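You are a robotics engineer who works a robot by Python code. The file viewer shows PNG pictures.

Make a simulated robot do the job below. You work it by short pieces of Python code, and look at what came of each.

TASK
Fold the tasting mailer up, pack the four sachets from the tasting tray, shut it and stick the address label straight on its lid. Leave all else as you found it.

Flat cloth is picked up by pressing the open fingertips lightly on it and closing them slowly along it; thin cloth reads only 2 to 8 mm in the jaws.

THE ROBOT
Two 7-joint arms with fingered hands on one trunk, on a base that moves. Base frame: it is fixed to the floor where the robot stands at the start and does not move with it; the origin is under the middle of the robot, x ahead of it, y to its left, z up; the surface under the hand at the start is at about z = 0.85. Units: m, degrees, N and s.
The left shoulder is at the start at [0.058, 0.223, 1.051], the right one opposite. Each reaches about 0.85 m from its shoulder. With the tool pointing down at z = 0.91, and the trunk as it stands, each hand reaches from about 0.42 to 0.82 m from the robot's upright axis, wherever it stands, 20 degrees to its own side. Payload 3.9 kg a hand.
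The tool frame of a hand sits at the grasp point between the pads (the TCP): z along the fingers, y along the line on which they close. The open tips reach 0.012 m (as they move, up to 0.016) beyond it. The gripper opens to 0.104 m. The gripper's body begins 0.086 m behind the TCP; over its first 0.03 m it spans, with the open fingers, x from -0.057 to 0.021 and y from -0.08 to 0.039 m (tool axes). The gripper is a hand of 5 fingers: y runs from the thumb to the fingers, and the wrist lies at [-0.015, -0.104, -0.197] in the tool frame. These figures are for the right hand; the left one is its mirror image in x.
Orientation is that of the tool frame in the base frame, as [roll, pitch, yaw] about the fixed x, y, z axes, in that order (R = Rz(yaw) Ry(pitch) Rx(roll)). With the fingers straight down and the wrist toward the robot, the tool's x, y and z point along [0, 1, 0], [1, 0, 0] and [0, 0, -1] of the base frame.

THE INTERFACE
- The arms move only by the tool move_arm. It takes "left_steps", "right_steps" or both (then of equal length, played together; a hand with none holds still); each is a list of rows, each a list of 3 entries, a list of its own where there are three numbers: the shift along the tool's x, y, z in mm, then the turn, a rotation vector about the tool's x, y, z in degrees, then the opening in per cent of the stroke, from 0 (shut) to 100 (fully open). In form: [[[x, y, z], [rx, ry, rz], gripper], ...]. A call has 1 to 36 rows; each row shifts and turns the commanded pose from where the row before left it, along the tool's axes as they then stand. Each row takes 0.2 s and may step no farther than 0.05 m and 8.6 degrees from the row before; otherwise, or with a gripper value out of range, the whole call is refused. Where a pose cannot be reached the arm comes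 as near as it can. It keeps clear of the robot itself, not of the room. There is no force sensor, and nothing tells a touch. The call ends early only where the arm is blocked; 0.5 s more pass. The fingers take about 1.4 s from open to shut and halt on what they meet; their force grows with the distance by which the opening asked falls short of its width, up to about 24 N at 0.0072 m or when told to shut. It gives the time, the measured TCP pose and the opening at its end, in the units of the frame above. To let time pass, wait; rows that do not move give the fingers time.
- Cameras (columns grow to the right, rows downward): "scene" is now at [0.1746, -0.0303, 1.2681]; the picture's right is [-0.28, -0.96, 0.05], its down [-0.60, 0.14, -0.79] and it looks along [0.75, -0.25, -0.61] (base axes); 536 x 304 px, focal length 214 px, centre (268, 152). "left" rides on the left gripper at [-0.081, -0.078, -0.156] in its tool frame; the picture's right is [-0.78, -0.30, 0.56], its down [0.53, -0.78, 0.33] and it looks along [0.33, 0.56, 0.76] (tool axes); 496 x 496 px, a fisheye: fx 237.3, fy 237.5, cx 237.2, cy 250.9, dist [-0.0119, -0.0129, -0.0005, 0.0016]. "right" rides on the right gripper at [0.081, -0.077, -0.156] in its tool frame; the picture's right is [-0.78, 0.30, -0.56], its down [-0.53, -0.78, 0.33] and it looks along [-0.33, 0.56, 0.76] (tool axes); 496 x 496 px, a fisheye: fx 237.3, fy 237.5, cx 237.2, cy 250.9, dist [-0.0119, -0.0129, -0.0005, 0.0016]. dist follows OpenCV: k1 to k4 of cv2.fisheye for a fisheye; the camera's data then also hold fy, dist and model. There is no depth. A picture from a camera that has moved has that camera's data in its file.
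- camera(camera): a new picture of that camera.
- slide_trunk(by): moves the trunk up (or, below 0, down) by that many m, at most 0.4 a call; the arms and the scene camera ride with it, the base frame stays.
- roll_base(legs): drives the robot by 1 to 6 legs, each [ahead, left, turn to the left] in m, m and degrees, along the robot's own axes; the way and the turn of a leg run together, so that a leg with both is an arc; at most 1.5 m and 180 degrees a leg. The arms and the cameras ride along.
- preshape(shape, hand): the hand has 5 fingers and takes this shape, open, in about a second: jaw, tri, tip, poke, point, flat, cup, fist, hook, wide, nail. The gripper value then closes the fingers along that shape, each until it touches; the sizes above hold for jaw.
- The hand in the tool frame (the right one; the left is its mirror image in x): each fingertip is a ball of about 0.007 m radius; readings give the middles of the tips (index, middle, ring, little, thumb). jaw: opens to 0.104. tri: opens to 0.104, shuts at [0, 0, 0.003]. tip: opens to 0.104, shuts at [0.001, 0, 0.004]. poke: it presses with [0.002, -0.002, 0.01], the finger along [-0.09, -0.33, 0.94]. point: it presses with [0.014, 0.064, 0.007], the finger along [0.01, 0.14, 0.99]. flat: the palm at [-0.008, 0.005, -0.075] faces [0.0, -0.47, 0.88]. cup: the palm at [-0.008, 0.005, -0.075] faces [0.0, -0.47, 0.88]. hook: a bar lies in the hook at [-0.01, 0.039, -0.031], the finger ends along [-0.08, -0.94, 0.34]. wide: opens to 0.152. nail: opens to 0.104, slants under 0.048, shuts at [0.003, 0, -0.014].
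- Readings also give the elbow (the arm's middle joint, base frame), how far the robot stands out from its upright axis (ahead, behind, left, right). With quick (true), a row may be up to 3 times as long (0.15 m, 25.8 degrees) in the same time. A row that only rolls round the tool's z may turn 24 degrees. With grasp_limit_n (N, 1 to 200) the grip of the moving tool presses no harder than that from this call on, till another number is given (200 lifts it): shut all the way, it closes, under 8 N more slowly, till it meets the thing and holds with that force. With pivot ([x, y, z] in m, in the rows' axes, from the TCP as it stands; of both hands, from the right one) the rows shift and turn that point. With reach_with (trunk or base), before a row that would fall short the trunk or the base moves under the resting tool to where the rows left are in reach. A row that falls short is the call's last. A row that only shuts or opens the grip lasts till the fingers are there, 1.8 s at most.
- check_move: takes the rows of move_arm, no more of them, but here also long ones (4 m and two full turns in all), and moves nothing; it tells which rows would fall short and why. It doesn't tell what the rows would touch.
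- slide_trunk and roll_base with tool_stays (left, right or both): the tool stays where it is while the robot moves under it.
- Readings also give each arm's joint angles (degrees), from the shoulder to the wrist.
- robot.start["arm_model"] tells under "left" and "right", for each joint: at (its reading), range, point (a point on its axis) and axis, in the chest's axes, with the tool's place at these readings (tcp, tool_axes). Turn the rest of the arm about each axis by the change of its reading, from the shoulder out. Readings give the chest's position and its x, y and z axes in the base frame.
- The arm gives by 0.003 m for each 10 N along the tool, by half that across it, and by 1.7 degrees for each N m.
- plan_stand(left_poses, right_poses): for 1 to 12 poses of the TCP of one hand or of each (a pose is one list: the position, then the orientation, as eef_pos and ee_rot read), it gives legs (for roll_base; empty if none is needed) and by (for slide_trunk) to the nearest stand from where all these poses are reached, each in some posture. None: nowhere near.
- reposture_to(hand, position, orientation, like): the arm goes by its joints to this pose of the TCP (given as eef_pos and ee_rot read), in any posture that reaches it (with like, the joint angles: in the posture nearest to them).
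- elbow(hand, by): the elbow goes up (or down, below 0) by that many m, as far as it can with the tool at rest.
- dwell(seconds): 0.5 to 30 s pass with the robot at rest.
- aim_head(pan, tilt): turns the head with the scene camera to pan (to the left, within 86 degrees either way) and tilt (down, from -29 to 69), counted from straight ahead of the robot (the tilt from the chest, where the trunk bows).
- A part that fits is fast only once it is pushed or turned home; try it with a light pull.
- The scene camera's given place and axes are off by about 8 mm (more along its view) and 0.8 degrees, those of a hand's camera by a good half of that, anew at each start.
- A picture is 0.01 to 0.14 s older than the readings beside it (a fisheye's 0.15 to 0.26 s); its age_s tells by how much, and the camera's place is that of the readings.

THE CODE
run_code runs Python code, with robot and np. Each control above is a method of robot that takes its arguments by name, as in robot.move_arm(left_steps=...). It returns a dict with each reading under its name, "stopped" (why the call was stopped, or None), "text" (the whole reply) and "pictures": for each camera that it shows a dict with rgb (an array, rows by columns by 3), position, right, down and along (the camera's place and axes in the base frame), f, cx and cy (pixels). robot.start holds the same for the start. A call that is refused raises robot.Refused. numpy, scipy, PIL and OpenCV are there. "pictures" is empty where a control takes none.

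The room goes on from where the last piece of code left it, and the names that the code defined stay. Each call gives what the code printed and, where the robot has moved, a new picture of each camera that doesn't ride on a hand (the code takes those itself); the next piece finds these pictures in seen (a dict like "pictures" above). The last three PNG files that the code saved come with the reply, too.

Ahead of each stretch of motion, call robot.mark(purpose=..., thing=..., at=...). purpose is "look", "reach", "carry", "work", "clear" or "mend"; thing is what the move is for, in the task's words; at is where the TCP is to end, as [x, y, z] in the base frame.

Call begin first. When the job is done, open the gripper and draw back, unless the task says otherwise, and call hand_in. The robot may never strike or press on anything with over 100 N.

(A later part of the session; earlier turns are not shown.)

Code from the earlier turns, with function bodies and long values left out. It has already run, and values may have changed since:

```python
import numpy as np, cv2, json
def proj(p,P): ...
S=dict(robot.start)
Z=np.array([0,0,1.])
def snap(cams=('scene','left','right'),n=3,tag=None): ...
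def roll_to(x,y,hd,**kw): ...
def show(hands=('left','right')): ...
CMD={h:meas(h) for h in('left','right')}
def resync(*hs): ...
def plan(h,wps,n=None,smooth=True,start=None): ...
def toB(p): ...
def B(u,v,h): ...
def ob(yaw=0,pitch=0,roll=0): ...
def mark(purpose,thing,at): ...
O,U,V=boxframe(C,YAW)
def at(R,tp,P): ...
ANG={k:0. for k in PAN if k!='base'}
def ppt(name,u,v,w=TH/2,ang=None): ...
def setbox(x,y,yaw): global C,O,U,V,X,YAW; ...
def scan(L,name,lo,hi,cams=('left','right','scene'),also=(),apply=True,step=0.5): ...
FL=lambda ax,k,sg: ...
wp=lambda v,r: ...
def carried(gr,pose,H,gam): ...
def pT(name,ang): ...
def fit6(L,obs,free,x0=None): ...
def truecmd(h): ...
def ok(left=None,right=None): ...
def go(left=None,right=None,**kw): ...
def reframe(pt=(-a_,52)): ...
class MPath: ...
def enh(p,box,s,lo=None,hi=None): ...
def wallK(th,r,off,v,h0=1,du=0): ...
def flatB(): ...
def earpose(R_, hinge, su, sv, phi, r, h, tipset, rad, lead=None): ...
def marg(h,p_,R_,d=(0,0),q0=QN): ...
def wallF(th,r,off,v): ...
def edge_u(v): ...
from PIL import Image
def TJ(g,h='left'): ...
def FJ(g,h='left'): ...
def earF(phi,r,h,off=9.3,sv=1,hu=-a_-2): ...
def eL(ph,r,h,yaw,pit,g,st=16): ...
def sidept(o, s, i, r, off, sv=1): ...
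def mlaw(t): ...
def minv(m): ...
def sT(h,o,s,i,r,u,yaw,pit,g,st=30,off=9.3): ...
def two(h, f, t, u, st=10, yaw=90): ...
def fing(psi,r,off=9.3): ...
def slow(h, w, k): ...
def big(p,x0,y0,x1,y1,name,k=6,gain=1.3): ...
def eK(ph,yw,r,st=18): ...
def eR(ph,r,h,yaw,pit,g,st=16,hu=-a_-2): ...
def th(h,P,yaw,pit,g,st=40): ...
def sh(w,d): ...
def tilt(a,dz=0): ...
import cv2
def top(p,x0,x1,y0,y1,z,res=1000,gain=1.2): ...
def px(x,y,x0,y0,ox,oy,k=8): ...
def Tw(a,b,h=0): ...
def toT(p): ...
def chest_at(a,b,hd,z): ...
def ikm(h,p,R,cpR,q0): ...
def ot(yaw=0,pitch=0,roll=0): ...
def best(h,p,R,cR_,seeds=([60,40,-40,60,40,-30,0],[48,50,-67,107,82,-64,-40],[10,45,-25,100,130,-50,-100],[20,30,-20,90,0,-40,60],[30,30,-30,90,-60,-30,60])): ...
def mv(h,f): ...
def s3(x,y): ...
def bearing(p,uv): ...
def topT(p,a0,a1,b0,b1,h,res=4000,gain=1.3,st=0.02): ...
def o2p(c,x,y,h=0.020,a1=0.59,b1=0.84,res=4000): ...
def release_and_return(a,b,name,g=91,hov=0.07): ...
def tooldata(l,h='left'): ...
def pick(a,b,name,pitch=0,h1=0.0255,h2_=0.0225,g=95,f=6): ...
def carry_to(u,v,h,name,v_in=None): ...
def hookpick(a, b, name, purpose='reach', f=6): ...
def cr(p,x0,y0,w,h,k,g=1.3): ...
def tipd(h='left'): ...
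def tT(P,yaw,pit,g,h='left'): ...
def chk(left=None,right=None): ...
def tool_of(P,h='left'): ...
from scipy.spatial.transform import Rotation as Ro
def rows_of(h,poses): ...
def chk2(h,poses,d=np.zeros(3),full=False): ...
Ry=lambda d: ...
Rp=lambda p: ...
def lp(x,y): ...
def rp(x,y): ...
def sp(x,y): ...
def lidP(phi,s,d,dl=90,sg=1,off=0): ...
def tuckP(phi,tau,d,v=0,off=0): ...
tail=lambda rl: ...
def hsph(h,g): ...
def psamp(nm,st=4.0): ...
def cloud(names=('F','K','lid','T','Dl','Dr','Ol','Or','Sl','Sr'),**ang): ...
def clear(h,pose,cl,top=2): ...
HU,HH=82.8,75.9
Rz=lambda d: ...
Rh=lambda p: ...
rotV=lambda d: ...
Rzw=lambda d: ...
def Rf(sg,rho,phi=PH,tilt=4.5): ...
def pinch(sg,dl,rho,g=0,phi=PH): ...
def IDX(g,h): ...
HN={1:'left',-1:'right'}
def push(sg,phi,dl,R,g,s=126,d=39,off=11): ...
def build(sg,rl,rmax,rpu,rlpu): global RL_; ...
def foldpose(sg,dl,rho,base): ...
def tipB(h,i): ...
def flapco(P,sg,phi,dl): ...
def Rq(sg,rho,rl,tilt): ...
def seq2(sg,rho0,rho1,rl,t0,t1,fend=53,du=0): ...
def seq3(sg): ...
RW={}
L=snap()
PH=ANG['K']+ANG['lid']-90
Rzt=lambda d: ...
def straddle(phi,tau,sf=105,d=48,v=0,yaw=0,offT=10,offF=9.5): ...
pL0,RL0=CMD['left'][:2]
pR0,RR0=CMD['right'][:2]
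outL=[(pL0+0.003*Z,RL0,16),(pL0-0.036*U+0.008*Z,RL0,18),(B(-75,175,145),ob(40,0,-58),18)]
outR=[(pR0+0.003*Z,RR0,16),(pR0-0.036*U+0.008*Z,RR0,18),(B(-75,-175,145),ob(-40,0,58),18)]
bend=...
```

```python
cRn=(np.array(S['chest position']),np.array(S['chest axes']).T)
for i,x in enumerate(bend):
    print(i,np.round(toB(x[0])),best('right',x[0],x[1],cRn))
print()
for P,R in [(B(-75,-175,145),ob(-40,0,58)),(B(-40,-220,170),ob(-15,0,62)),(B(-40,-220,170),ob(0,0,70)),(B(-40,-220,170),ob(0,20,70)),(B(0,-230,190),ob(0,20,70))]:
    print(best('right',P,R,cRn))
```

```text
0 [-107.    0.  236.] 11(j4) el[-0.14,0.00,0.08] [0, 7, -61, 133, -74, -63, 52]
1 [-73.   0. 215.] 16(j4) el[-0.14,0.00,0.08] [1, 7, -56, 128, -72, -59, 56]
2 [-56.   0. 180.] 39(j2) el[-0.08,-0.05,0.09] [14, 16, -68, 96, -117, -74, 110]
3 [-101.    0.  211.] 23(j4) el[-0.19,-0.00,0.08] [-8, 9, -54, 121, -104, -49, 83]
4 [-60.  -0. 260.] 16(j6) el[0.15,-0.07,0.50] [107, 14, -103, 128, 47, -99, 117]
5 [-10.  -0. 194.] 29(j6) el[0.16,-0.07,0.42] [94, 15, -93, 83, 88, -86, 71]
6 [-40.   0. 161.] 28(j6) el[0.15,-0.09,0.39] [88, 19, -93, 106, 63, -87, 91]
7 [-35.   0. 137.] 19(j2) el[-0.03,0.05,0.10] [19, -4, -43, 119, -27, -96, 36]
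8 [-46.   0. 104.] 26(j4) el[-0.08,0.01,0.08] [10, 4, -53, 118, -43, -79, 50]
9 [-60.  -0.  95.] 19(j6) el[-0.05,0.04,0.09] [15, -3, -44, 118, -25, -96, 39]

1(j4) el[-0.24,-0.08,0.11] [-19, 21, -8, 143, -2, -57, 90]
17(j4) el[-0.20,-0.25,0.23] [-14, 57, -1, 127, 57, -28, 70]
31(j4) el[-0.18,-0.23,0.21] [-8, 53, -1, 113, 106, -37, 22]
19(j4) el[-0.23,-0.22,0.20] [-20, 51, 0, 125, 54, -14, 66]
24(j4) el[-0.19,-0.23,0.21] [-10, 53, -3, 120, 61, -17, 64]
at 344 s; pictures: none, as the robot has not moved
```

```python
outR=[(pR0+0.003*Z,RR0,16),(pR0-0.036*U+0.008*Z,RR0,18)]
res=[]
for u1,v1,h1,y1,p1,r1 in [(-10,-215,190,0,0,62),(-10,-215,190,-10,0,75),(-30,-215,190,5,0,70),(-30,-215,190,-5,-15,70),(-30,-215,190,10,15,80),(-10,-215,190,-15,-10,65),(-30,-230,190,15,0,62),(20,-215,190,0,0,62)]:
    mid=[(B(-70,-165,150),ob(-45,0,60),18),(B(u1,v1,h1),ob(y1,p1,r1),30),(B(-70,-120,250),ob(15,25,25),30)]
    rows=plan('right',outR+mid+bend[:1])
    t=chk2('right',rows+bend[1:9]) if len(rows)<=28 else 'long'
    print((u1,v1,h1,y1,p1,r1),len(rows),t[:200])
```

```text
(-10, -215, 190, 0, 0, 62) 23 right hand would fall short: row 17, 18, 19, 20, 21, 22, 23, 24, 25, 26, 27, 31 (row 17: joint 4 at its end (1 is at the shoulder); short by 0.015 m and 5.0 degrees; the 
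(-10, -215, 190, -10, 0, 75) 24 right hand would fall short: row 18, 19, 20, 21, 22, 23, 24, 25, 26, 27, 28, 29, 30, 31, 32 (row 18: joint 4 at its end (1 is at the shoulder); short by 0.02 m and 7.0 de
(-30, -215, 190, 5, 0, 70) 25 right hand would fall short: row 19, 20, 21, 22, 23, 24, 25, 26, 27, 28, 29, 33 (row 19: joint 4 at its end (1 is at the shoulder); short by 0.015 m and 6.0 degrees; the 
(-30, -215, 190, -5, -15, 70) 26 right hand would fall short: row 20, 21, 22, 23, 24, 25, 26, 27, 28, 29, 30, 34 (row 20: joint 4 at its end (1 is at the shoulder); short by 0.013 m and 5.0 degrees; the 
(-30, -215, 190, 10, 15, 80) 25 right hand would fall short: row 19, 20, 21, 22, 23, 24, 25, 26, 27, 28, 29, 30, 31, 32, 33 (row 19: joint 4 at its end (1 is at the shoulder); short by 0.016 m and 7.0 d
(-10, -215, 190, -15, -10, 65) 23 right hand would fall short: row 13, 14, 15, 16, 17, 18, 19, 20, 21, 22, 23, 24, 25, 28, 29, 30, 31 (row 13: joint 3, 5 at its end (1 is at the shoulder); short by 0.005 
(-30, -230, 190, 15, 0, 62) 26 right hand would fall short: row 20, 21, 22, 23, 24, 25, 26, 27, 28, 29, 30, 34 (row 20: joint 4 at its end (1 is at the shoulder); short by 0.016 m and 5.0 degrees; the 
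(20, -215, 190, 0, 0, 62) 23 right hand would fall short: row 17, 18, 19, 20, 21, 22, 23, 24, 25, 26, 27, 31 (row 17: joint 4 at its end (1 is at the shoulder); short by 0.014 m and 4.0 degrees; the
at 344 s; pictures: scene
```

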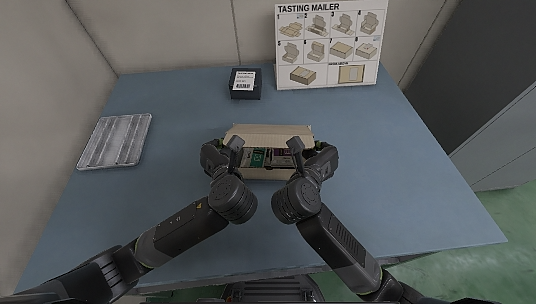

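```python
Rt=lambda p: ob(0,p,0)@Rzt(-5)
def mkbend(v,f0=45):
    return [(B(*tuckP(f0,13,90,v)),Rt(f0+12),30),(B(*tuckP(f0,13,55,v)),Rt(f0+14),0),(B(*tuckP(35,80,55,v)),Rt(95),0),(B(*tuckP(35,50,90,v)),Rt(75),30),(B(-50,v,250),ob(0,20,0),80),straddle(35,50,v=v),straddle(52,52,v=v),straddle(55,104,v=v),straddle(70,104,v=v),(B(-60,v,95),ob(0,10,0),80)]
for v in (20,45):
  for W2,R2 in [((-20,-110,290),ob(0,15,35)),((-120,-100,170),ob(-15,40,35)),((-40,-90,290),ob(-10,25,35)),((-130,-60,170),ob(-20,45,30))]:
    bd=mkbend(v)
    mid=[(B(-70,-165,150),ob(-45,0,60),18),(B(-10,-215,190),ob(0,0,62),30),(B(*W2),R2,30)]
    rows=plan('right',outR+mid+bd[:1])
    t=chk2('right',rows+bd[1:10]) if len(rows)<=27 else 'long'
    print(v,W2,len(rows),t[:260])
for x in mkbend(45)[:4]: print(best('right',x[0],x[1],cRn))
```

```text
20 (-20, -110, 290) 23 right hand would fall short: row 24, 25, 26, 27, 28, 29, 30, 31, 32 (row 24: the arm would meet the other arm; short by 0.034 m and 2.0 degrees; another posture of the ar
20 (-120, -100, 170) 26 right hand would fall short: row 17, 18, 19, 20, 21, 22, 23, 24, 25, 26, 27, 28, 29, 30, 31, 32, 33, 34, 35 (row 17: joint 4 at its end (1 is at the shoulder); short by 0
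20 (-40, -90, 290) 24 right hand would fall short: row 25, 26, 27, 28, 29, 30, 31, 32, 33 (row 25: the arm would meet the other arm; short by 0.034 m and 2.0 degrees; another posture of the ar
20 (-130, -60, 170) 26 right hand would fall short: row 17, 18, 19, 20, 21, 22, 23, 24, 25, 26, 27, 28, 29, 30, 31, 32, 33, 34, 35 (row 17: joint 4, 5 at its end (1 is at the shoulder); short b
45 (-20, -110, 290) 23 right hand would fall short: row 23, 24, 25, 26, 27, 28, 29, 30, 31, 32 (row 23: the arm would meet the other arm; short by 0.014 m and 3.0 degrees; the last pose is in r
45 (-120, -100, 170) 26 right hand would fall short: row 17, 18, 19, 20, 21, 22, 23, 24, 25, 26, 27, 28, 29, 30, 31, 32, 33, 34, 35 (row 17: joint 4 at its end (1 is at the shoulder); short by 0
45 (-40, -90, 290) 24 right hand would fall short: row 24, 25, 26, 27, 28, 29, 30, 31, 32, 33 (row 24: the arm would meet the other arm; short by 0.015 m and 4.0 degrees; the last pose is in r
45 (-130, -60, 170) 26 right hand would fall short: row 17, 18, 19, 20, 21, 22, 23, 24, 25, 26, 27, 28, 29, 30, 31, 32, 33, 34, 35 (row 17: joint 4 at its end (1 is at the shoulder); short by 0
19(j4) el[-0.10,0.04,0.08] [8, -1, -67, 125, -73, -74, 47]
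24(j4) el[-0.09,0.03,0.08] [9, 1, -64, 120, -73, -69, 53]
31(j2) el[-0.05,-0.01,0.09] [18, 8, -73, 89, -114, -77, 99]
28(j2) el[-0.12,0.01,0.08] [4, 5, -66, 113, -99, -63, 73]
at 344 s; pictures: scene
```

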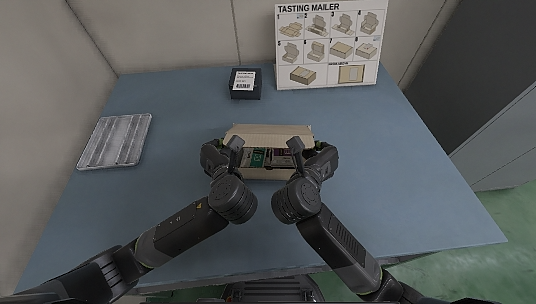

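```python
def chkB(l,r):
    n=max(len(l),len(r)); l=list(l)+[l[-1]]*(n-len(l)); r=list(r)+[r[-1]]*(n-len(r))
    t=robot.check_move(left_steps=rows_of('left',l),right_steps=rows_of('right',r))['text']
    return ' | '.join([x[:230] for x in t.split('\n') if 'fingertips' not in x])
wl=outL+[(B(20,215,130),ob(-10,10,-50),40),(B(112,150,85),ob(-65,22,-10),65),(B(118,40,52),ob(-90,18,0),70)]
for v in (15,30):
  for W2,R2 in [((-20,-110,290),ob(0,15,35)),((-40,-90,290),ob(-10,25,35))]:
    bd=mkbend(v)
    mid=[(B(-70,-165,150),ob(-45,0,60),18),(B(-10,-215,190),ob(0,0,62),30),(B(*W2),R2,30)]
    rr=plan('right',outR+mid+bd[:1]); ll=plan('left',wl)
    print(v,W2,len(rr),len(ll),chkB(ll,rr+bd[1:10]))
```

```text
15 (-20, -110, 290) 23 24 right hand would fall short: row 28, 29, 30 (row 28: the arm would meet the robot's body; short by 0.063 m and 46.0 degrees; another posture of the arm reaches the last pose; with reach_with the robot looks for a place from which 
15 (-40, -90, 290) 24 24 right hand would fall short: row 14, 15, 16, 17, 18, 19, 20, 21, 22, 23, 24, 25, 26, 29, 30, 31 (row 14: joint 3, 5 at its end (1 is at the shoulder); short by 0.023 m and 5.0 degrees; another posture of the arm reaches the last p
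30 (-20, -110, 290) 23 24 right hand would fall short: row 28, 29, 30 (row 28: the arm would meet the robot's body; short by 0.063 m and 47.0 degrees; the last pose is in reach with the trunk moved by -0.05 m; with reach_with the robot looks for a place fr
30 (-40, -90, 290) 24 24 right hand would fall short: row 14, 15, 16, 17, 18, 19, 20, 21, 22, 23, 24, 25, 26, 29, 30, 31 (row 14: joint 3, 5 at its end (1 is at the shoulder); short by 0.023 m and 5.0 degrees; the last pose is in reach with the trunk move
at 344 s; pictures: scene
```

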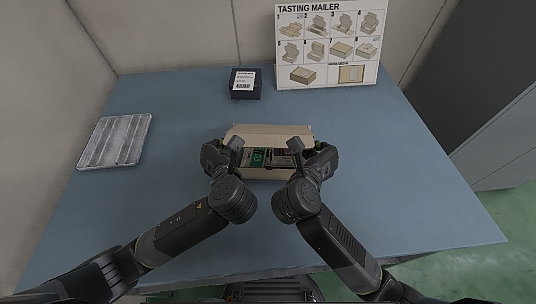

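```python
wl1=outL+[(B(20,215,130),ob(-10,10,-50),40)]
wr1=outR+[(B(-70,-165,150),ob(-45,0,60),18),(B(-10,-215,190),ob(0,0,62),30)]
ll=slow('left',wl1,[1,2,4,7]); rr=slow('right',wr1,[1,2,4,7])
print(len(ll),len(rr),chk(ll,rr))
for ld in (54.5,36):
    cl=cloud(lid=ld)
    print(ld,[ (clear('left',a_,cl,1)[0],clear('right',b_,cl,1)[0]) for a_,b_ in zip(ll[1:10],rr[1:10])])
bd=mkbend(20)
rr2=plan('right',[(B(-20,-110,290),ob(0,15,35),30)]+bd[:1],start=rr[-1])
ll2=plan('left',wl[-2:],start=ll[-1])
print(len(rr2),len(ll2),chkB(ll+ll2,rr+rr2+bd[1:4]))
```

```text
14 14 OK
54.5 [((-0.7, 'Dl', 'idx_d'), (1.8, 'Dr', 'idx_d')), ((7.2, 'Dl', 'idx_d'), (5.8, 'Dr', 'idx_d')), ((18.1, 'Dl', 'idx_d'), (16.2, 'Dr', 'idx_d')), ((25.0, 'Dl', 'th_d'), (20.1, 'Dr', 'th_d')), ((37.1, 'Dl', 'th_d'), (29.5, 'Dr', 'th_d')), ((52.5, 'Dl', 'th_d'), (41.8, 'Dr', 'th_d')), ((51.4, 'Dl', 'th_d'), (45.5, 'Dr', 'th_d')), ((53.4, 'Dl', 'th_d'), (50.6, 'Dr', 'th_d')), ((58.2, 'Dl', 'th_d'), (56.9, 'Dr', 'th_d'))]
36 [((2.6, 'Dl', 'idx_d'), (1.6, 'Dr', 'idx_d')), ((14.9, 'Dl', 'idx_d'), (12.0, 'Dr', 'idx_d')), ((20.9, 'Dl', 'idx_d'), (17.6, 'Dr', 'idx_d')), ((31.7, 'Dl', 'th_d'), (25.2, 'Dr', 'th_d')), ((41.0, 'Dl', 'th_d'), (31.7, 'Dr', 'th_d')), ((54.5, 'Dl', 'th_d'), (42.2, 'Dr', 'th_d')), ((53.0, 'Dl', 'th_d'), (44.4, 'Dr', 'th_d')), ((54.4, 'Dl', 'th_d'), (49.1, 'Dr', 'th_d')), ((58.7, 'Dl', 'th_d'), (56.0, 'Dr', 'th_d'))]
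12 12 right hand would fall short: row 16, 17, 18, 19, 20, 21, 22, 23, 24, 25, 26, 27, 28 (row 16: joint 3, 5 at its end (1 is at the shoulder); short by 0.035 m and 6.0 degrees; the last pose is in reach with the trunk moved by -0.1 m;
at 344 s; pictures: scene
```

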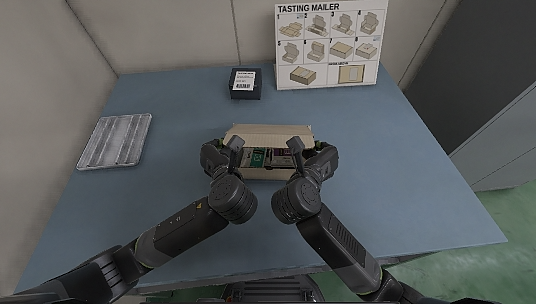

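```python
import time
t0_=time.time()
rng=np.random.default_rng(1)
def trial(W0,W1,ks,jit):
    j=lambda: rng.normal(0,jit,3)
    w=outR+[(B(*(np.array(W0[:3])+j())),ob(*(np.array(W0[3:])+j()*0.5)),18),(B(*(np.array(W1[:3])+j())),ob(*(np.array(W1[3:])+j()*0.5)),30)]
    rr=slow('right',w,ks)
    rr2=plan('right',[(B(-20,-110,290),ob(0,15,35),30)],start=rr[-1])
    return chk2('right',rr+rr2).startswith('every')
for W0,W1 in [((-70,-165,150,-45,0,60),(-10,-215,190,0,0,62)),((-70,-165,150,-45,0,68),(-10,-215,190,0,0,75)),((-70,-165,150,-45,8,65),(-10,-215,190,0,10,70)),((-70,-165,150,-45,-8,65),(-10,-215,190,0,-10,70)),((-70,-165,165,-45,0,65),(10,-205,200,-10,0,70)),((-70,-165,165,-45,0,72),(-10,-205,200,-5,0,82)),((-70,-165,165,-45,10,55),(-10,-205,200,0,15,55))]:
    print(W0,W1,[trial(W0,W1,ks,jit) for ks,jit in (([1,2,4,7],0),([1,2,4,6],3),([1,2,5,7],3),([1,2,4,8],3),([1,2,4,7],4))],round(time.time()-t0_))
```

```text
(-70, -165, 150, -45, 0, 60) (-10, -215, 190, 0, 0, 62) [True, True, True, True, True] 2
(-70, -165, 150, -45, 0, 68) (-10, -215, 190, 0, 0, 75) [True, True, True, True, True] 5
(-70, -165, 150, -45, 8, 65) (-10, -215, 190, 0, 10, 70) [False, True, True, False, False] 7
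(-70, -165, 150, -45, -8, 65) (-10, -215, 190, 0, -10, 70) [True, True, True, True, True] 8
(-70, -165, 165, -45, 0, 65) (10, -205, 200, -10, 0, 70) [False, False, True, False, False] 11
(-70, -165, 165, -45, 0, 72) (-10, -205, 200, -5, 0, 82) [True, True, True, True, True] 13
(-70, -165, 165, -45, 10, 55) (-10, -205, 200, 0, 15, 55) [False, False, False, False, False] 15
at 344 s; pictures: scene
```

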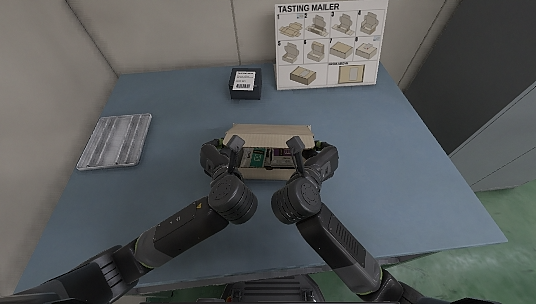

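```python
good=None
for W0,W1 in [((-70,-165,150,-45,-5,68),(-10,-215,190,0,-6,75)),((-70,-165,150,-45,-8,65),(-10,-215,190,0,-10,70)),((-70,-165,165,-45,0,72),(-10,-205,200,-5,0,82))]:
    wr1=outR+[(B(*W0[:3]),ob(*W0[3:]),18),(B(*W1[:3]),ob(*W1[3:]),30)]
    rr=slow('right',wr1,[1,2,4,7])
    rr2=plan('right',[(B(-20,-110,290),ob(0,15,35),30)]+bd[:1],start=rr[-1])
    t=chkB(ll+ll2,rr+rr2+bd[1:4]); print(len(rr),t)
    if t.startswith('every') and good is None: good=rr
print(len(ll),None if good is None else len(good))
```

```text
15 every row is in reach
15 every row is in reach
14 every row is in reach
14 15
at 344 s; pictures: scene
```

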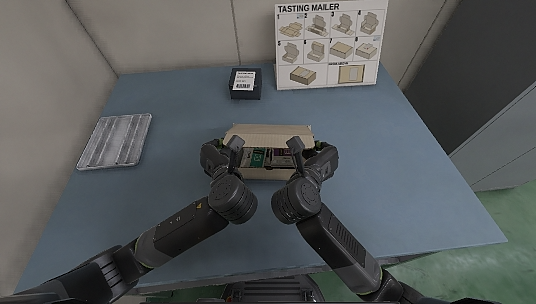

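```python
ll=[(pL0,RL0,16)]+slow('left',wl1,[1,2,4,8]); rr=[(pR0,RR0,16)]+good
print(len(ll),len(rr))
mark('clear','mailer dust flaps',ll[-1][0])
r=go(left=ll,right=rr)
show()
L=snap()
Image.fromarray(cv2.resize(L['scene']['rgb'][70:230,180:360],None,fx=5,fy=5,interpolation=cv2.INTER_CUBIC)).save('s.png')
Image.fromarray(np.hstack([cv2.resize(L[c]['rgb'],None,fx=2,fy=2,interpolation=cv2.INTER_CUBIC) for c in ('left','right')])).save('b.png')
```

```text
16 16
left: t=349.0 box [ 24.4 209.2 131.2] err(uvz) [ 4.4 -5.8  1.2] rot [ 0.2  0.3 -0.8] w 0.0415 q [105, 56, -145, 96, 53, 21, 92]
right: t=349.0 box [  -5.6 -213.1  185.5] err(uvz) [ 4.4  1.9 -4.5] rot [0.2 0.9 0.4] w 0.0319 q [26, 70, -45, 102, 154, -28, -9]
t 349.0 stopped: None base [0.2267, -0.0069, -15.1] chest [0.1994, 0.0018, 1.2545]
  left [0.759, 0.0685, 0.9807] [170.5, 49.9, 61.6] w 0.0415 jaw q [105.1, 56.0, -145.2, 96.1, 52.8, 21.2, 92.3]
  right [0.6, -0.3239, 1.035] [-170.4, -75.2, 68.9] w 0.0319 jaw q [25.9, 70.0, -45.0, 102.3, 153.8, -28.2, -9.1]
at 349 s; pictures: scene, s.png, b.png
```

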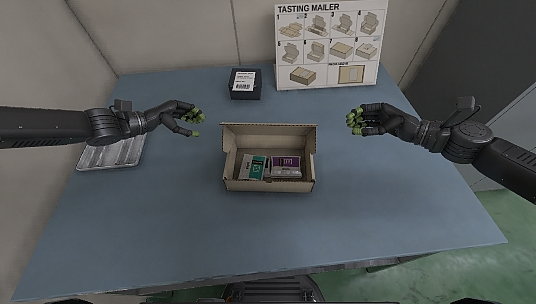

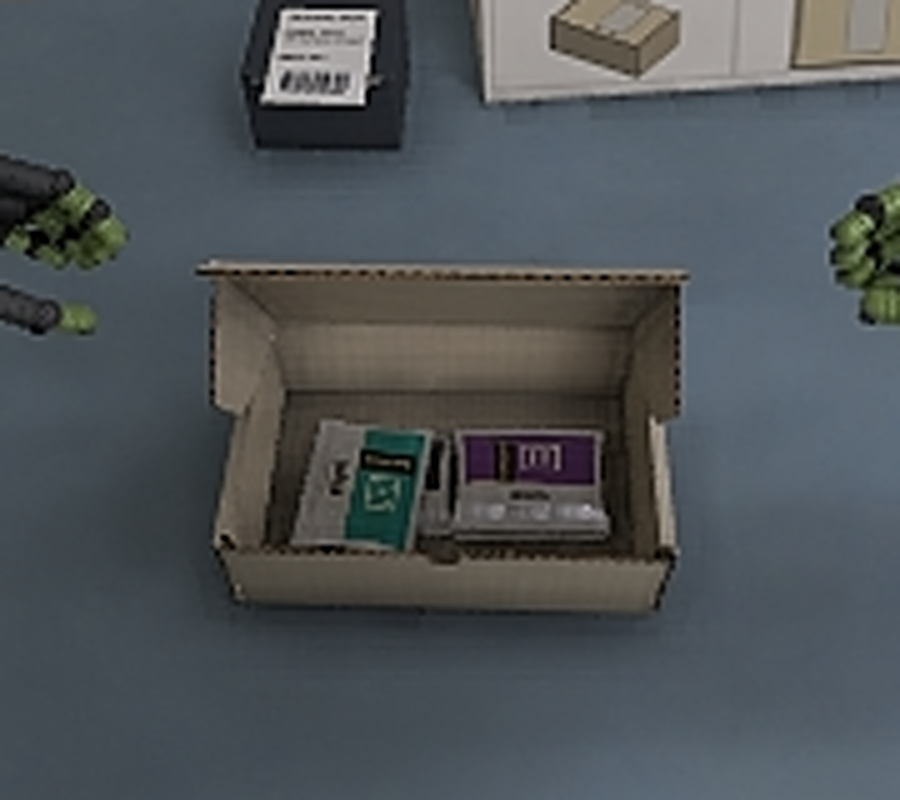

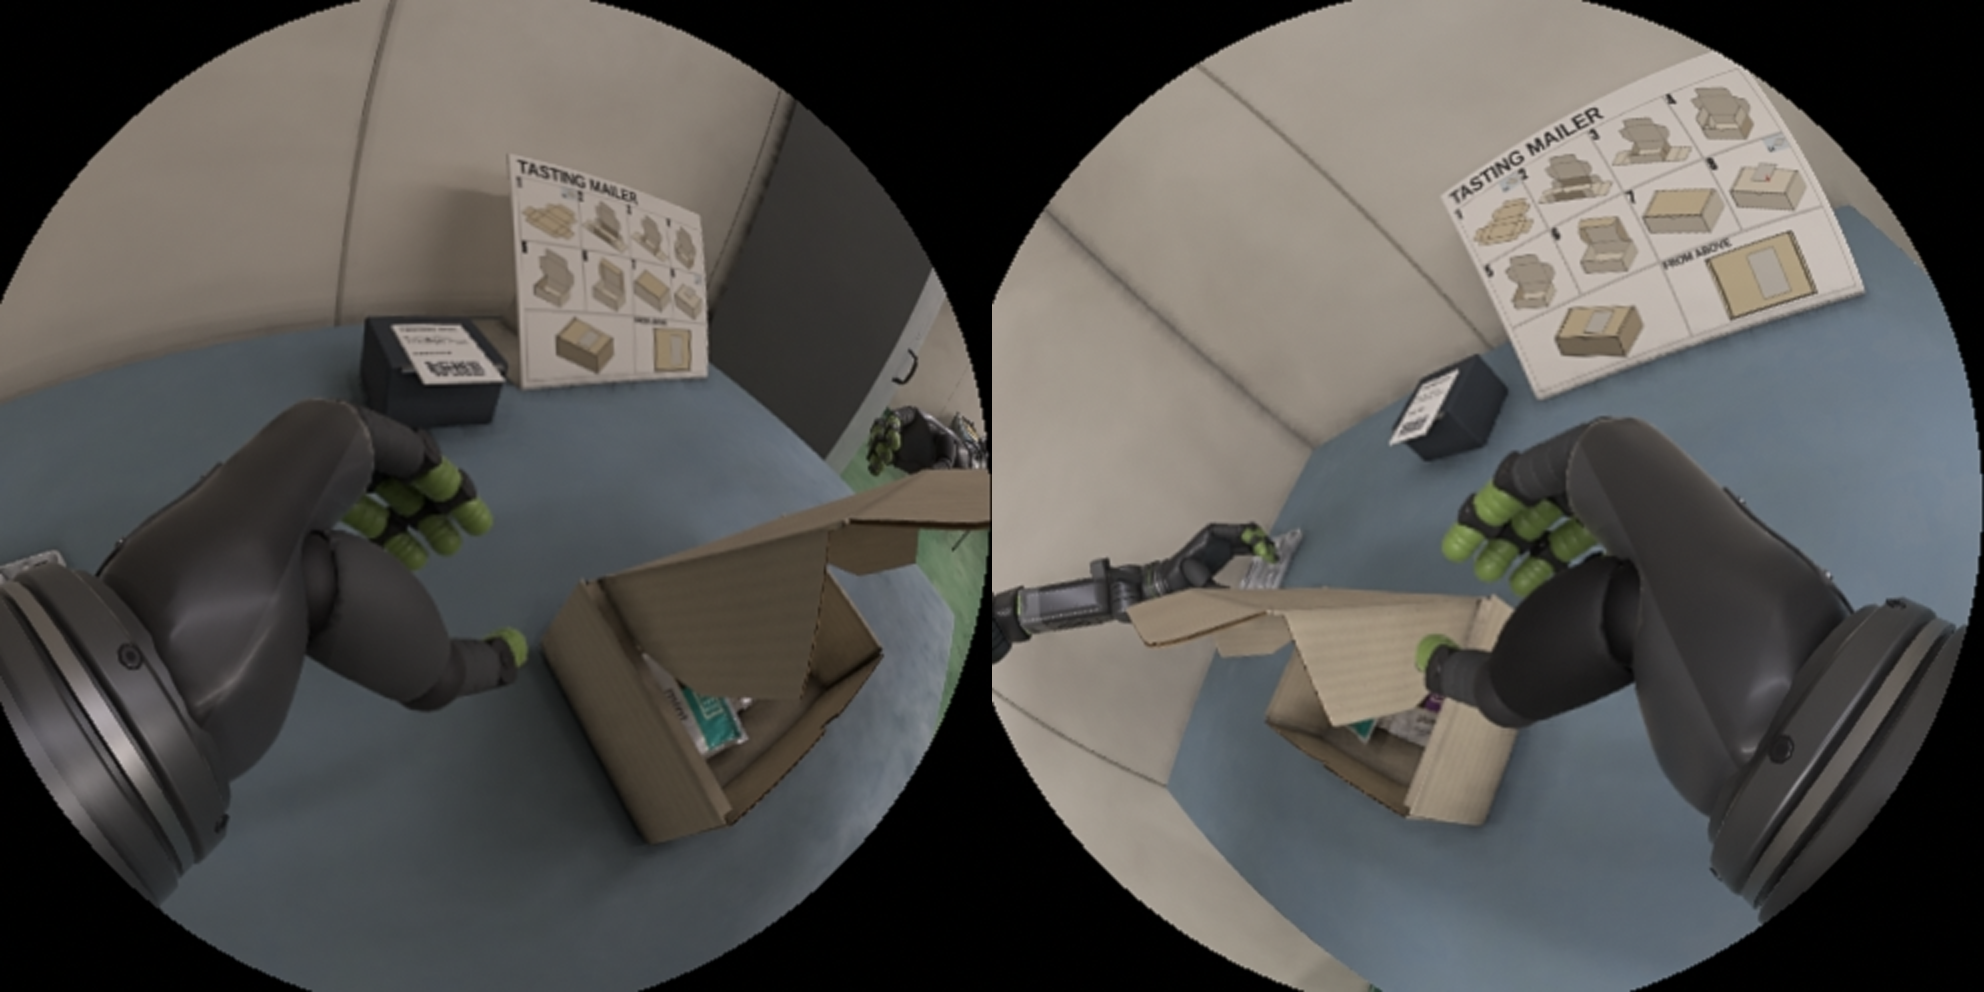

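```python
resync()
c=B(-28,0,0); setbox(c[0],c[1],-17)
ANG.update(lid=35,T=14,Dl=85,Dr=85)
icp(L,free=('lid','T','Dl','Dr'),Rs=(24,18,12,8,5,3,3))
icp(L,free=('lid','T','Dl','Dr','F','K'))
print(np.round([ANG[k] for k in ('F','K','lid','T','Dl','Dr')],1),np.round(B(0,0,0),4),np.degrees(np.arctan2(U[1],U[0])),np.round(toT(B(0,0,0)),3))
ov(L); flatB()
ims=[]
for cam,sg in (('left',1),('right',-1)):
    c=np.ravel(proj(L[cam],B(45,sg*117,82)))
    ims.append(cr(L[cam],int(c[0])-40,int(c[1])-40,80,80,10,g=1.7))
Image.fromarray(np.hstack(ims)).save('c.png')
```

```text
moved [-9.3  2.9  0. ] {'lid': (34.4, 0), 'T': (13.3, 116), 'Dl': (87.1, 61), 'Dr': (84.0, 65)} inliers 511 / 567
moved [ 0.6  0.1 -0. ] {'lid': (31.7, 0), 'T': (14.4, 113), 'Dl': (88.2, 63), 'Dr': (83.3, 69), 'F': (86.1, 111), 'K': (89.1, 0)} inliers 509 / 564
[86.1 89.1 31.7 14.4 88.2 83.3] [ 0.637  -0.1088  0.8495] -16.99867711705957 [0.285 0.208 0.   ]
at 349 s; pictures: a.png, c.png
```

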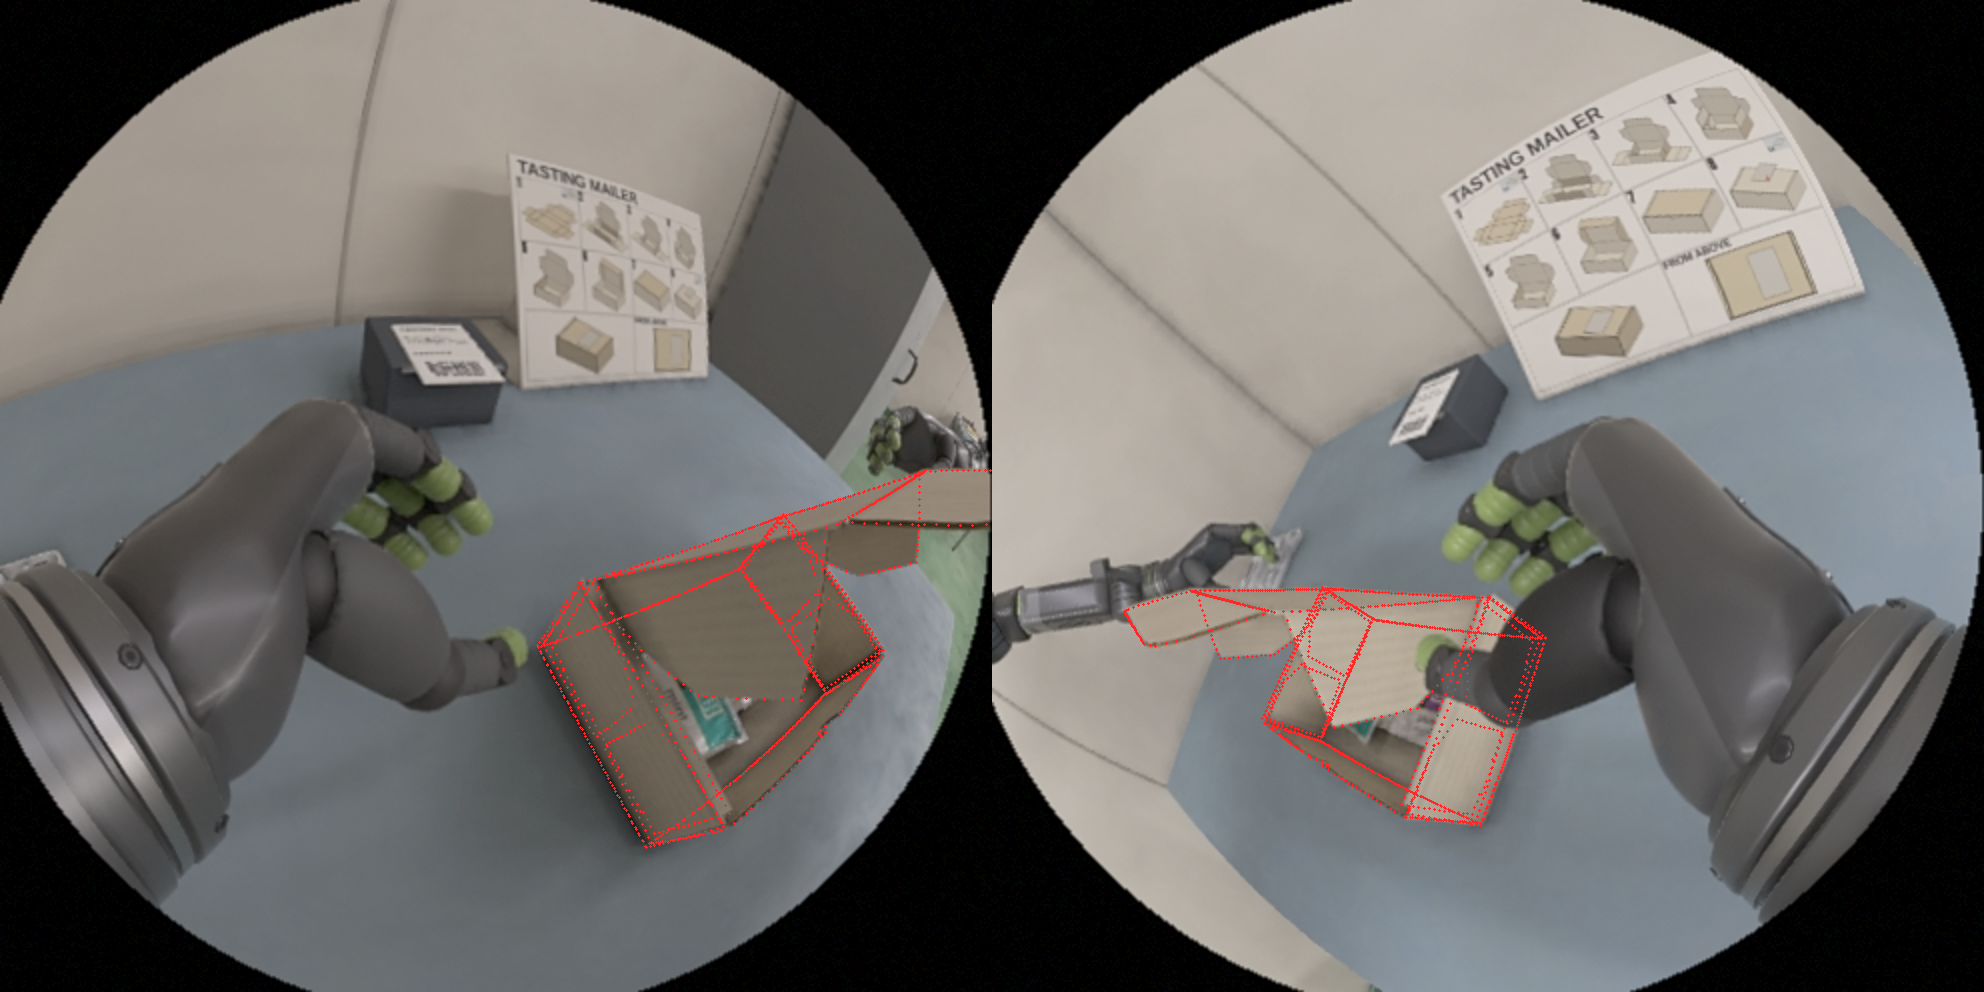

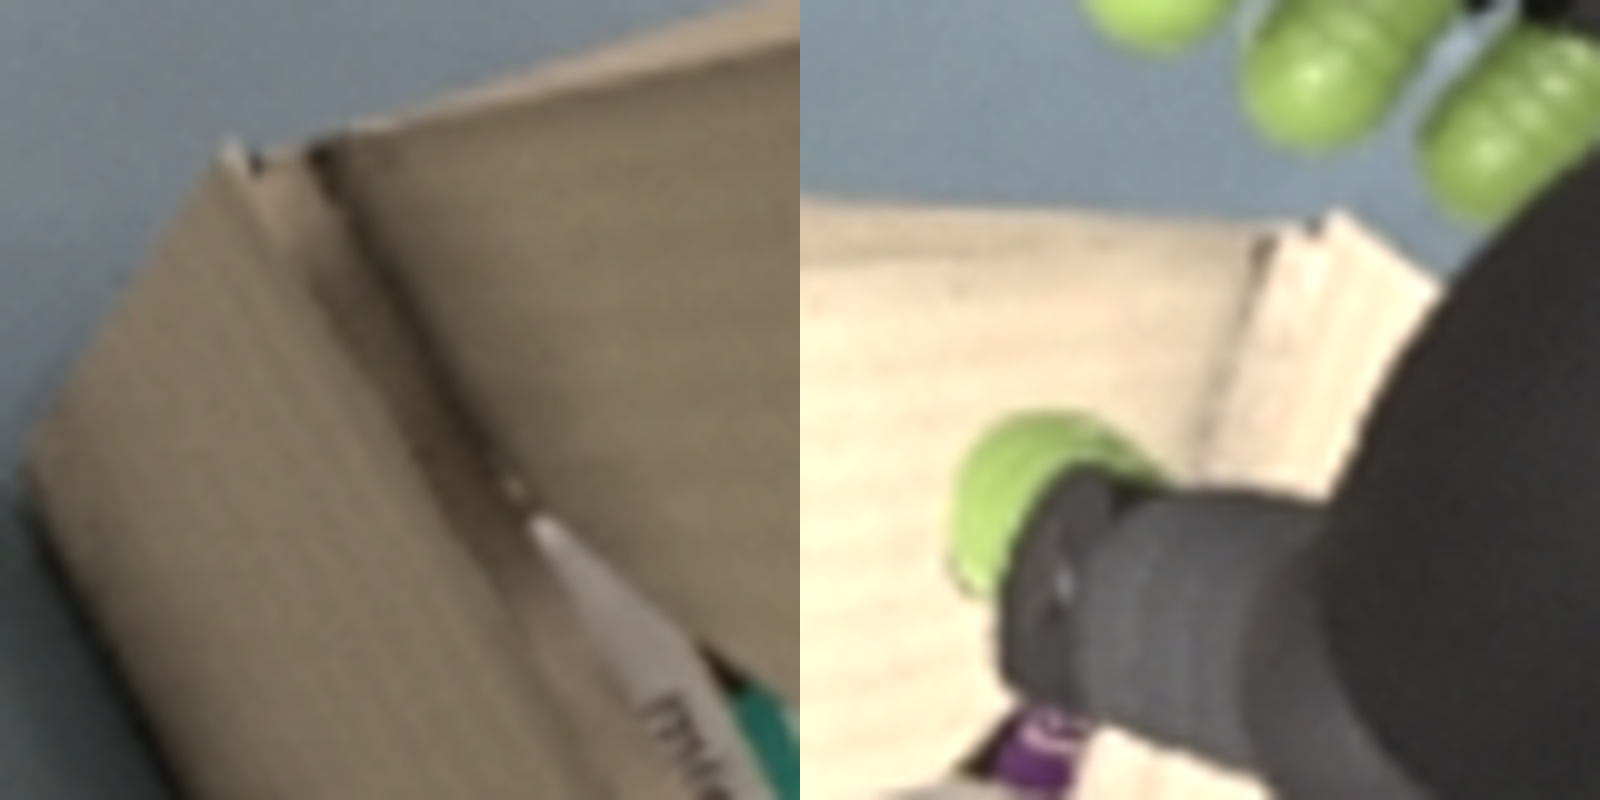

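```python
ANG.update(F=86.8,K=87.6,lid=33.6,T=14.2,Dl=87,Dr=84)
print(np.round(ppt('lid',154.3,0),1),np.round(ppt('lid',309.5,0),1),np.round(ppt('T',381,0),1))
HU,HH=82.4,75.9; F0,T0=31.2,14.2
DU=40; VT=15
sh=lambda P: np.array(P)+np.array([DU,0,0])
wl=[(B(*sh((100,160,90))),ob(-62,20,-12),62),(B(*sh((116,45,55))),ob(-88,16,0),70),(B(*sh((101,35,50))),ob(-90,16,0),70)]
pre=(B(*tuckP(F0,T0,92,VT)),Rt(F0+T0+4),30); pin=(B(*tuckP(F0,T0,55,VT)),Rt(F0+T0+6),20)
ks=[(31,24,66,0.3),(31,40,80,0.7),(31,58,89,1),(31,74,94,1),(31,86,96,1)]
bend=[(B(*(tuckP(f,t,55,VT)+np.array([DU*s_,0,0]))),Rt(p),0) for f,t,p,s_ in ks]
rel=[(B(*sh(tuckP(31,56,55,VT))),Rt(85),0),(B(*sh(tuckP(31,56,92,VT))),Rt(80),30)]
for W2,R2 in [((15,-110,300),ob(0,12,35)),((15,-90,310),ob(-5,20,30)),((0,-110,300),ob(-15,20,45))]:
    rr=plan('right',[(B(*W2),R2,30),pre]); ll=plan('left',wl)
    print(len(rr),len(ll),chkB(ll,rr+[pin]+bend+rel))
cl=cloud()
print([clear('right',x,cl,1)[0] for x in rr])
print([clear('left',x,cl,1)[0] for x in ll])
cRn=(np.array(S['chest position']),np.array(S['chest axes']).T)
for x in [pre,pin,bend[-1]]+rel: print(best('right',x[0],x[1],cRn))
```

```text
[82.4  0.  77.4] [  2.    0.  210.2] [-48.9   0.  260.4]
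13 13 right hand would fall short: row 15, 16, 17, 18, 19, 20, 21 (row 15: the arm would meet the robot's body; short by 0.008 m and 12.0 degrees; another posture of the arm reaches the last pose; with reach_with the robot looks for a p
13 13 right hand would fall short: row 15, 16, 17, 18, 19, 20, 21 (row 15: the arm would meet the robot's body; short by 0.008 m and 12.0 degrees; another posture of the arm reaches the last pose; with reach_with the robot looks for a p
14 13 right hand would fall short: row 6, 7, 8, 9, 10, 11, 12, 13, 14, 15, 16, 17 (row 6: joint 4 at its end (1 is at the shoulder); short by 0.014 m and 6.0 degrees; another posture of the arm reaches the last pose; with reach_with the
[(75.5, 'Dr', 'th_d'), (63.0, 'lid', 'th_d'), (51.3, 'T', 'th_d'), (42.4, 'T', 'th_d'), (37.9, 'T', 'th_d'), (35.6, 'T', 'th_d'), (31.6, 'T', 'th_d'), (25.9, 'T', 'th_d'), (19.6, 'T', 'th_d'), (13.1, 'T', 'th_d'), (7.1, 'T', 'th_d'), (4.6, 'T', 'th_d'), (9.5, 'T', 'th_d'), (17.6, 'T', 'idx_d')]
[(84.9, 'Ol', 'idx_d'), (85.2, 'Ol', 'idx_d'), (84.2, 'Ol', 'idx_d'), (81.9, 'Ol', 'idx_d'), (78.7, 'Ol', 'idx_d'), (75.0, 'Ol', 'idx_d'), (70.9, 'K', 'idx_d'), (67.2, 'K', 'idx_d'), (60.9, 'table', 'th_d'), (53.1, 'table', 'th_d'), (44.8, 'table', 'th_d'), (36.1, 'table', 'th_d'), (21.6, 'Dl', 'cam')]
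9(j4) el[-0.07,0.06,0.09] [12, -5, -63, 135, -60, -83, 31]
13(j4) el[-0.07,0.03,0.09] [13, 1, -61, 131, -59, -78, 39]
35(j2) el[-0.06,-0.03,0.10] [16, 12, -69, 92, -117, -74, 103]
34(j2) el[-0.09,-0.03,0.09] [10, 11, -63, 107, -106, -62, 88]
30(j4) el[-0.15,-0.00,0.08] [-1, 8, -59, 114, -108, -55, 82]
at 349 s; pictures: scene
```

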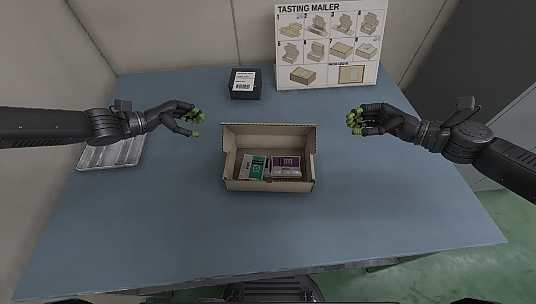

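```python
def shf(w,d): return [(x[0]+d,x[1],x[2]) for x in w]
def mk(VT=15,ys=0):
    wl=[(B(100,160,90),ob(-62,20,-12),62),(B(116,45,55),ob(-88,16,0),70),(B(101,35,50),ob(-90,16,0),70)]
    pre=(B(*tuckP(F0,T0,92,VT)),Rt(F0+T0+4),30); pin=(B(*tuckP(F0,T0,55,VT)),Rt(F0+T0+6),20)
    bend=[(B(*tuckP(f,t,55,VT)),Rt(p),0) for f,t,p,s_ in ks[::2]]
    rel=[(B(*tuckP(31,56,55,VT)),Rt(85),0),(B(*tuckP(31,56,92,VT)),Rt(80),30)]
    st=[(B(-60,VT,255),ob(ys*0.7,40,0),60),straddle(31,55,v=VT,yaw=ys),straddle(50,60,v=VT,yaw=ys),straddle(55,104,v=VT,yaw=ys),straddle(70,104,v=VT,yaw=ys),(B(-60,VT,95),ob(ys,10,0),80)]
    return wl,pre,pin,bend,rel,st
for back in (0.05,0.07,0.09):
  for ys in (0,25):
    wl,pre,pin,bend,rel,st=mk(15,ys); d=back*U
    rr=plan('right',shf([(B(-10,-110,315),ob(0,12,35),30),pre],d)); ll=plan('left',shf(wl,d))
    print(back,ys,len(rr),len(ll),chkB(ll,rr+shf([pin]+bend+rel+st,d))[:250])
```

```text
0.05 0 13 13 right hand would fall short: row 21, 22 (row 21: the arm would meet the robot's body; short by 0.046 m and 41.0 degrees; another posture of the arm reaches the last pose; with reach_with the robot looks for a place from which the 
0.05 25 13 13 every row is in reach
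0.07 0 13 13 left hand would fall short: row 12, 13, 14, 15, 16, 17, 18, 19, 20, 21, 22, 23, 24, 25 (row 12: the arm is stretched; short by 0.018 m and 4.0 degrees; the last pose is in reach with the trunk moved by -0.15 m; with reach_with the
0.07 25 13 13 left hand would fall short: row 12, 13, 14, 15, 16, 17, 18, 19, 20, 21, 22, 23, 24, 25 (row 12: the arm is stretched; short by 0.018 m and 4.0 degrees; the last pose is in reach with the trunk moved by -0.15 m; with reach_with the
0.09 0 13 13 left hand would fall short: row 11, 12, 13, 14, 15, 16, 17, 18, 19, 20, 21, 22, 23, 24, 25 (row 11: joint 4 at its end (1 is at the shoulder); short by 0.035 m and 7.0 degrees; the last pose is in reach with the trunk moved by -0.
0.09 25 13 13 left hand would fall short: row 11, 12, 13, 14, 15, 16, 17, 18, 19, 20, 21, 22, 23, 24, 25 (row 11: joint 4 at its end (1 is at the shoulder); short by 0.035 m and 7.0 degrees; the last pose is in reach with the trunk moved by -0.
at 349 s; pictures: scene
```

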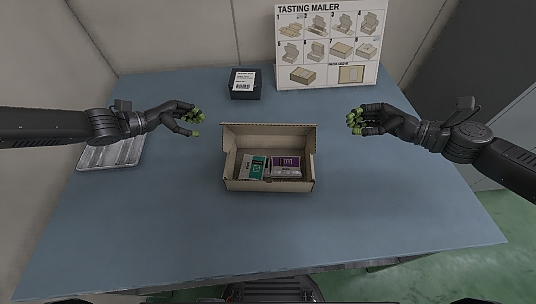

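```python
x,y,hd=S['robot x, y, heading']
tg=np.array([x,y,0])-0.046*U
mark('reach','mailer tuck flap',np.array(S['right_eef_pos'])-0.046*U)
roll_to(tg[0],tg[1],hd)
resync(); show()
L=snap()
icp(L,free=('lid','T'))
print(np.round([ANG[k] for k in ('F','K','lid','T','Dl','Dr')],1),np.round(B(0,0,0),4),np.degrees(np.arctan2(U[1],U[0])))
flatB()
F0=ANG['K']+ANG['lid']-90; T0=ANG['T']
for ys in (25,35):
    wl,pre,pin,bend,rel,st=mk(15,ys)
    rr=plan('right',[(B(-30,-110,320),ob(0,12,35),30),pre]); ll=plan('left',wl)
    print(ys,len(rr),len(ll),chkB(ll,rr+[pin]+bend+rel+st)[:250])
cl=cloud()
print([clear('right',x,cl,1)[0] for x in rr])
print([clear('left',x,cl,1)[0] for x in ll]); print(clear('left',ll[-1],cl,4))
```

```text
t 350.6 stopped: None base [0.1815, 0.0083, -15.2] chest [0.1552, 0.0151, 1.2547]
  left [0.7134, 0.0836, 0.9793] [170.8, 50.0, 61.9] w 0.0415 jaw q [105.2, 56.0, -145.3, 96.1, 52.8, 21.1, 92.5]
  right [0.5552, -0.3101, 1.0354] [-170.4, -75.2, 68.8] w 0.0319 jaw q [25.9, 70.0, -45.0, 102.4, 153.9, -28.1, -9.1]
moved [ 1.6 -1.  -0.2] {'lid': (33.9, 0), 'T': (13.7, 94)} inliers 518 / 613
[86.8 87.6 33.9 13.7 87.  84. ] [ 0.6383 -0.1103  0.8495] -17.22851006042461
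25 13 13 right hand would fall short: row 15, 16, 17, 18, 19, 20 (row 15: the arm would meet the robot's body; short by 0.003 m and 6.0 degrees; another posture of the arm reaches the last pose; with reach_with the robot looks for a place 
35 13 13 right hand would fall short: row 15, 16, 17, 18, 19, 20 (row 15: the arm would meet the robot's body; short by 0.003 m and 6.0 degrees; another posture of the arm reaches the last pose; with reach_with the robot looks for a place 
[(70.8, 'lid', 'idx_d'), (61.1, 'T', 'th_d'), (49.9, 'T', 'th_d'), (46.4, 'T', 'th_d'), (47.5, 'T', 'th_d'), (45.3, 'T', 'th_d'), (41.2, 'T', 'th_d'), (38.6, 'T', 'th_d'), (34.9, 'T', 'th_d'), (29.7, 'T', 'th_d'), (23.1, 'T', 'th_d'), (17.5, 'T', 'th_d'), (17.6, 'T', 'idx_d')]
[(77.4, 'Dl', 'idx_d'), (76.2, 'Dl', 'idx_d'), (73.0, 'Dl', 'idx_d'), (65.4, 'Ol', 'idx_d'), (56.7, 'Ol', 'idx_d'), (47.7, 'Ol', 'idx_d'), (39.1, 'Ol', 'idx_d'), (32.5, 'K', 'idx_d'), (28.2, 'lid', 'idx_d'), (25.3, 'Ol', 'th_d'), (14.4, 'K', 'th_d'), (14.8, 'K', 'th_m'), (1.5, 'K', 'th_m')]
[(1.5, 'K', 'th_m'), (1.5, 'lid', 'th_m'), (8.2, 'Dl', 'th_m'), (12.5, 'Sl', 'th_m')]
at 351 s; pictures: scene
```

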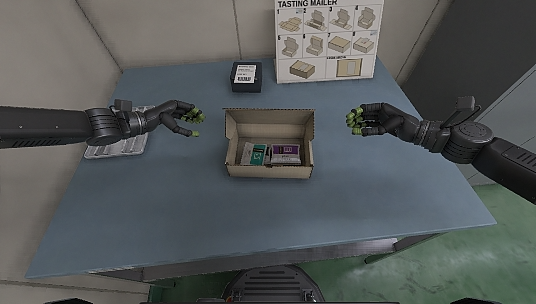

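```python
def clear_parts(h,pose,cl,pre):
    C_,r,nm=hsph(h,pose[2]); W=np.array([toB(pose[0]+pose[1]@c/1000) for c in C_]); P=np.vstack(list(cl.values()))
    d=np.sqrt(((W[:,None,:]-P[None])**2).sum(-1)).min(1)-r-1; out=[]
    for p in pre:
        idx=[i for i,n_ in enumerate(nm) if n_.startswith(p)]; i=idx[int(np.argmin(d[idx]))]
        out.append((nm[i],round(float(d[i]),1),np.round(W[i]).tolist()))
    return out
for yaw,pit,hh in [(-90,16,50),(-94,16,50),(-90,8,56),(-92,5,58),(-90,0,58)]:
    x=(B(99,35,hh),ob(yaw,pit,0),70)
    print(yaw,pit,clear_parts('left',x,cl,('idx','th','cam')),chk2('left',plan('left',wl[:1]+[(B(114,45,hh+5),x[1],70),x]))[:60])
wl,pre,pin,bend,rel,st=mk(15,25)
bendrows=slow('right',[pin]+[(B(*tuckP(f,t,55,15)),Rt(p),0) for f,t,p,s_ in ks],[1,2,2,2,1,1])[-8:]
for W2,R2 in [((-10,-110,315),ob(0,12,35)),((-10,-120,310),ob(15,15,25)),((-20,-110,310),ob(20,25,20)),((0,-120,305),ob(20,5,30)),((-20,-100,315),ob(30,30,10))]:
    rr=plan('right',[(B(*W2),R2,30),pre]); ll=plan('left',wl)
    print(W2,len(rr),chkB(ll,rr+[pin]+bendrows+rel+st)[:200],min(clear('right',x,cl,1)[0] for x in rr))
```

```text
-90 16 [('idx_d', -0.3, [93.0, -9.0, 79.0]), ('th_m', -0.5, [96.0, 98.0, 80.0]), ('cam', 11.6, [13.0, 152.0, 179.0])] every row is in reach
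-94 16 [('idx_d', -3.3, [90.0, -9.0, 79.0]), ('th_m', 3.8, [101.0, 98.0, 80.0]), ('cam', 17.7, [21.0, 158.0, 179.0])] every row is in reach
-90 8 [('idx_d', -0.3, [93.0, -13.0, 79.0]), ('th_m', 1.8, [97.0, 90.0, 83.0]), ('cam', -6.5, [13.0, 133.0, 200.0])] every row is in reach
-92 5 [('idx_d', -2.1, [91.0, -14.0, 78.0]), ('th_d', 4.5, [99.0, 86.0, 76.0]), ('cam', -8.2, [16.0, 128.0, 207.0])] every row is in reach
-90 0 [('idx_d', -0.3, [93.0, -16.0, 74.0]), ('th_d', 2.8, [97.0, 85.0, 80.0]), ('cam', -15.8, [13.0, 112.0, 214.0])] every row is in reach
(-10, -110, 315) 13 every row is in reach (11.6, 'T', 'th_d')
(-10, -120, 310) 14 every row is in reach (10.6, 'T', 'th_d')
(-20, -110, 310) 13 every row is in reach (11.1, 'T', 'th_d')
(0, -120, 305) 15 every row is in reach (6.6, 'T', 'th_d')
(-20, -100, 315) 14 every row is in reach (10.4, 'T', 'th_d')
at 351 s; pictures: scene
```

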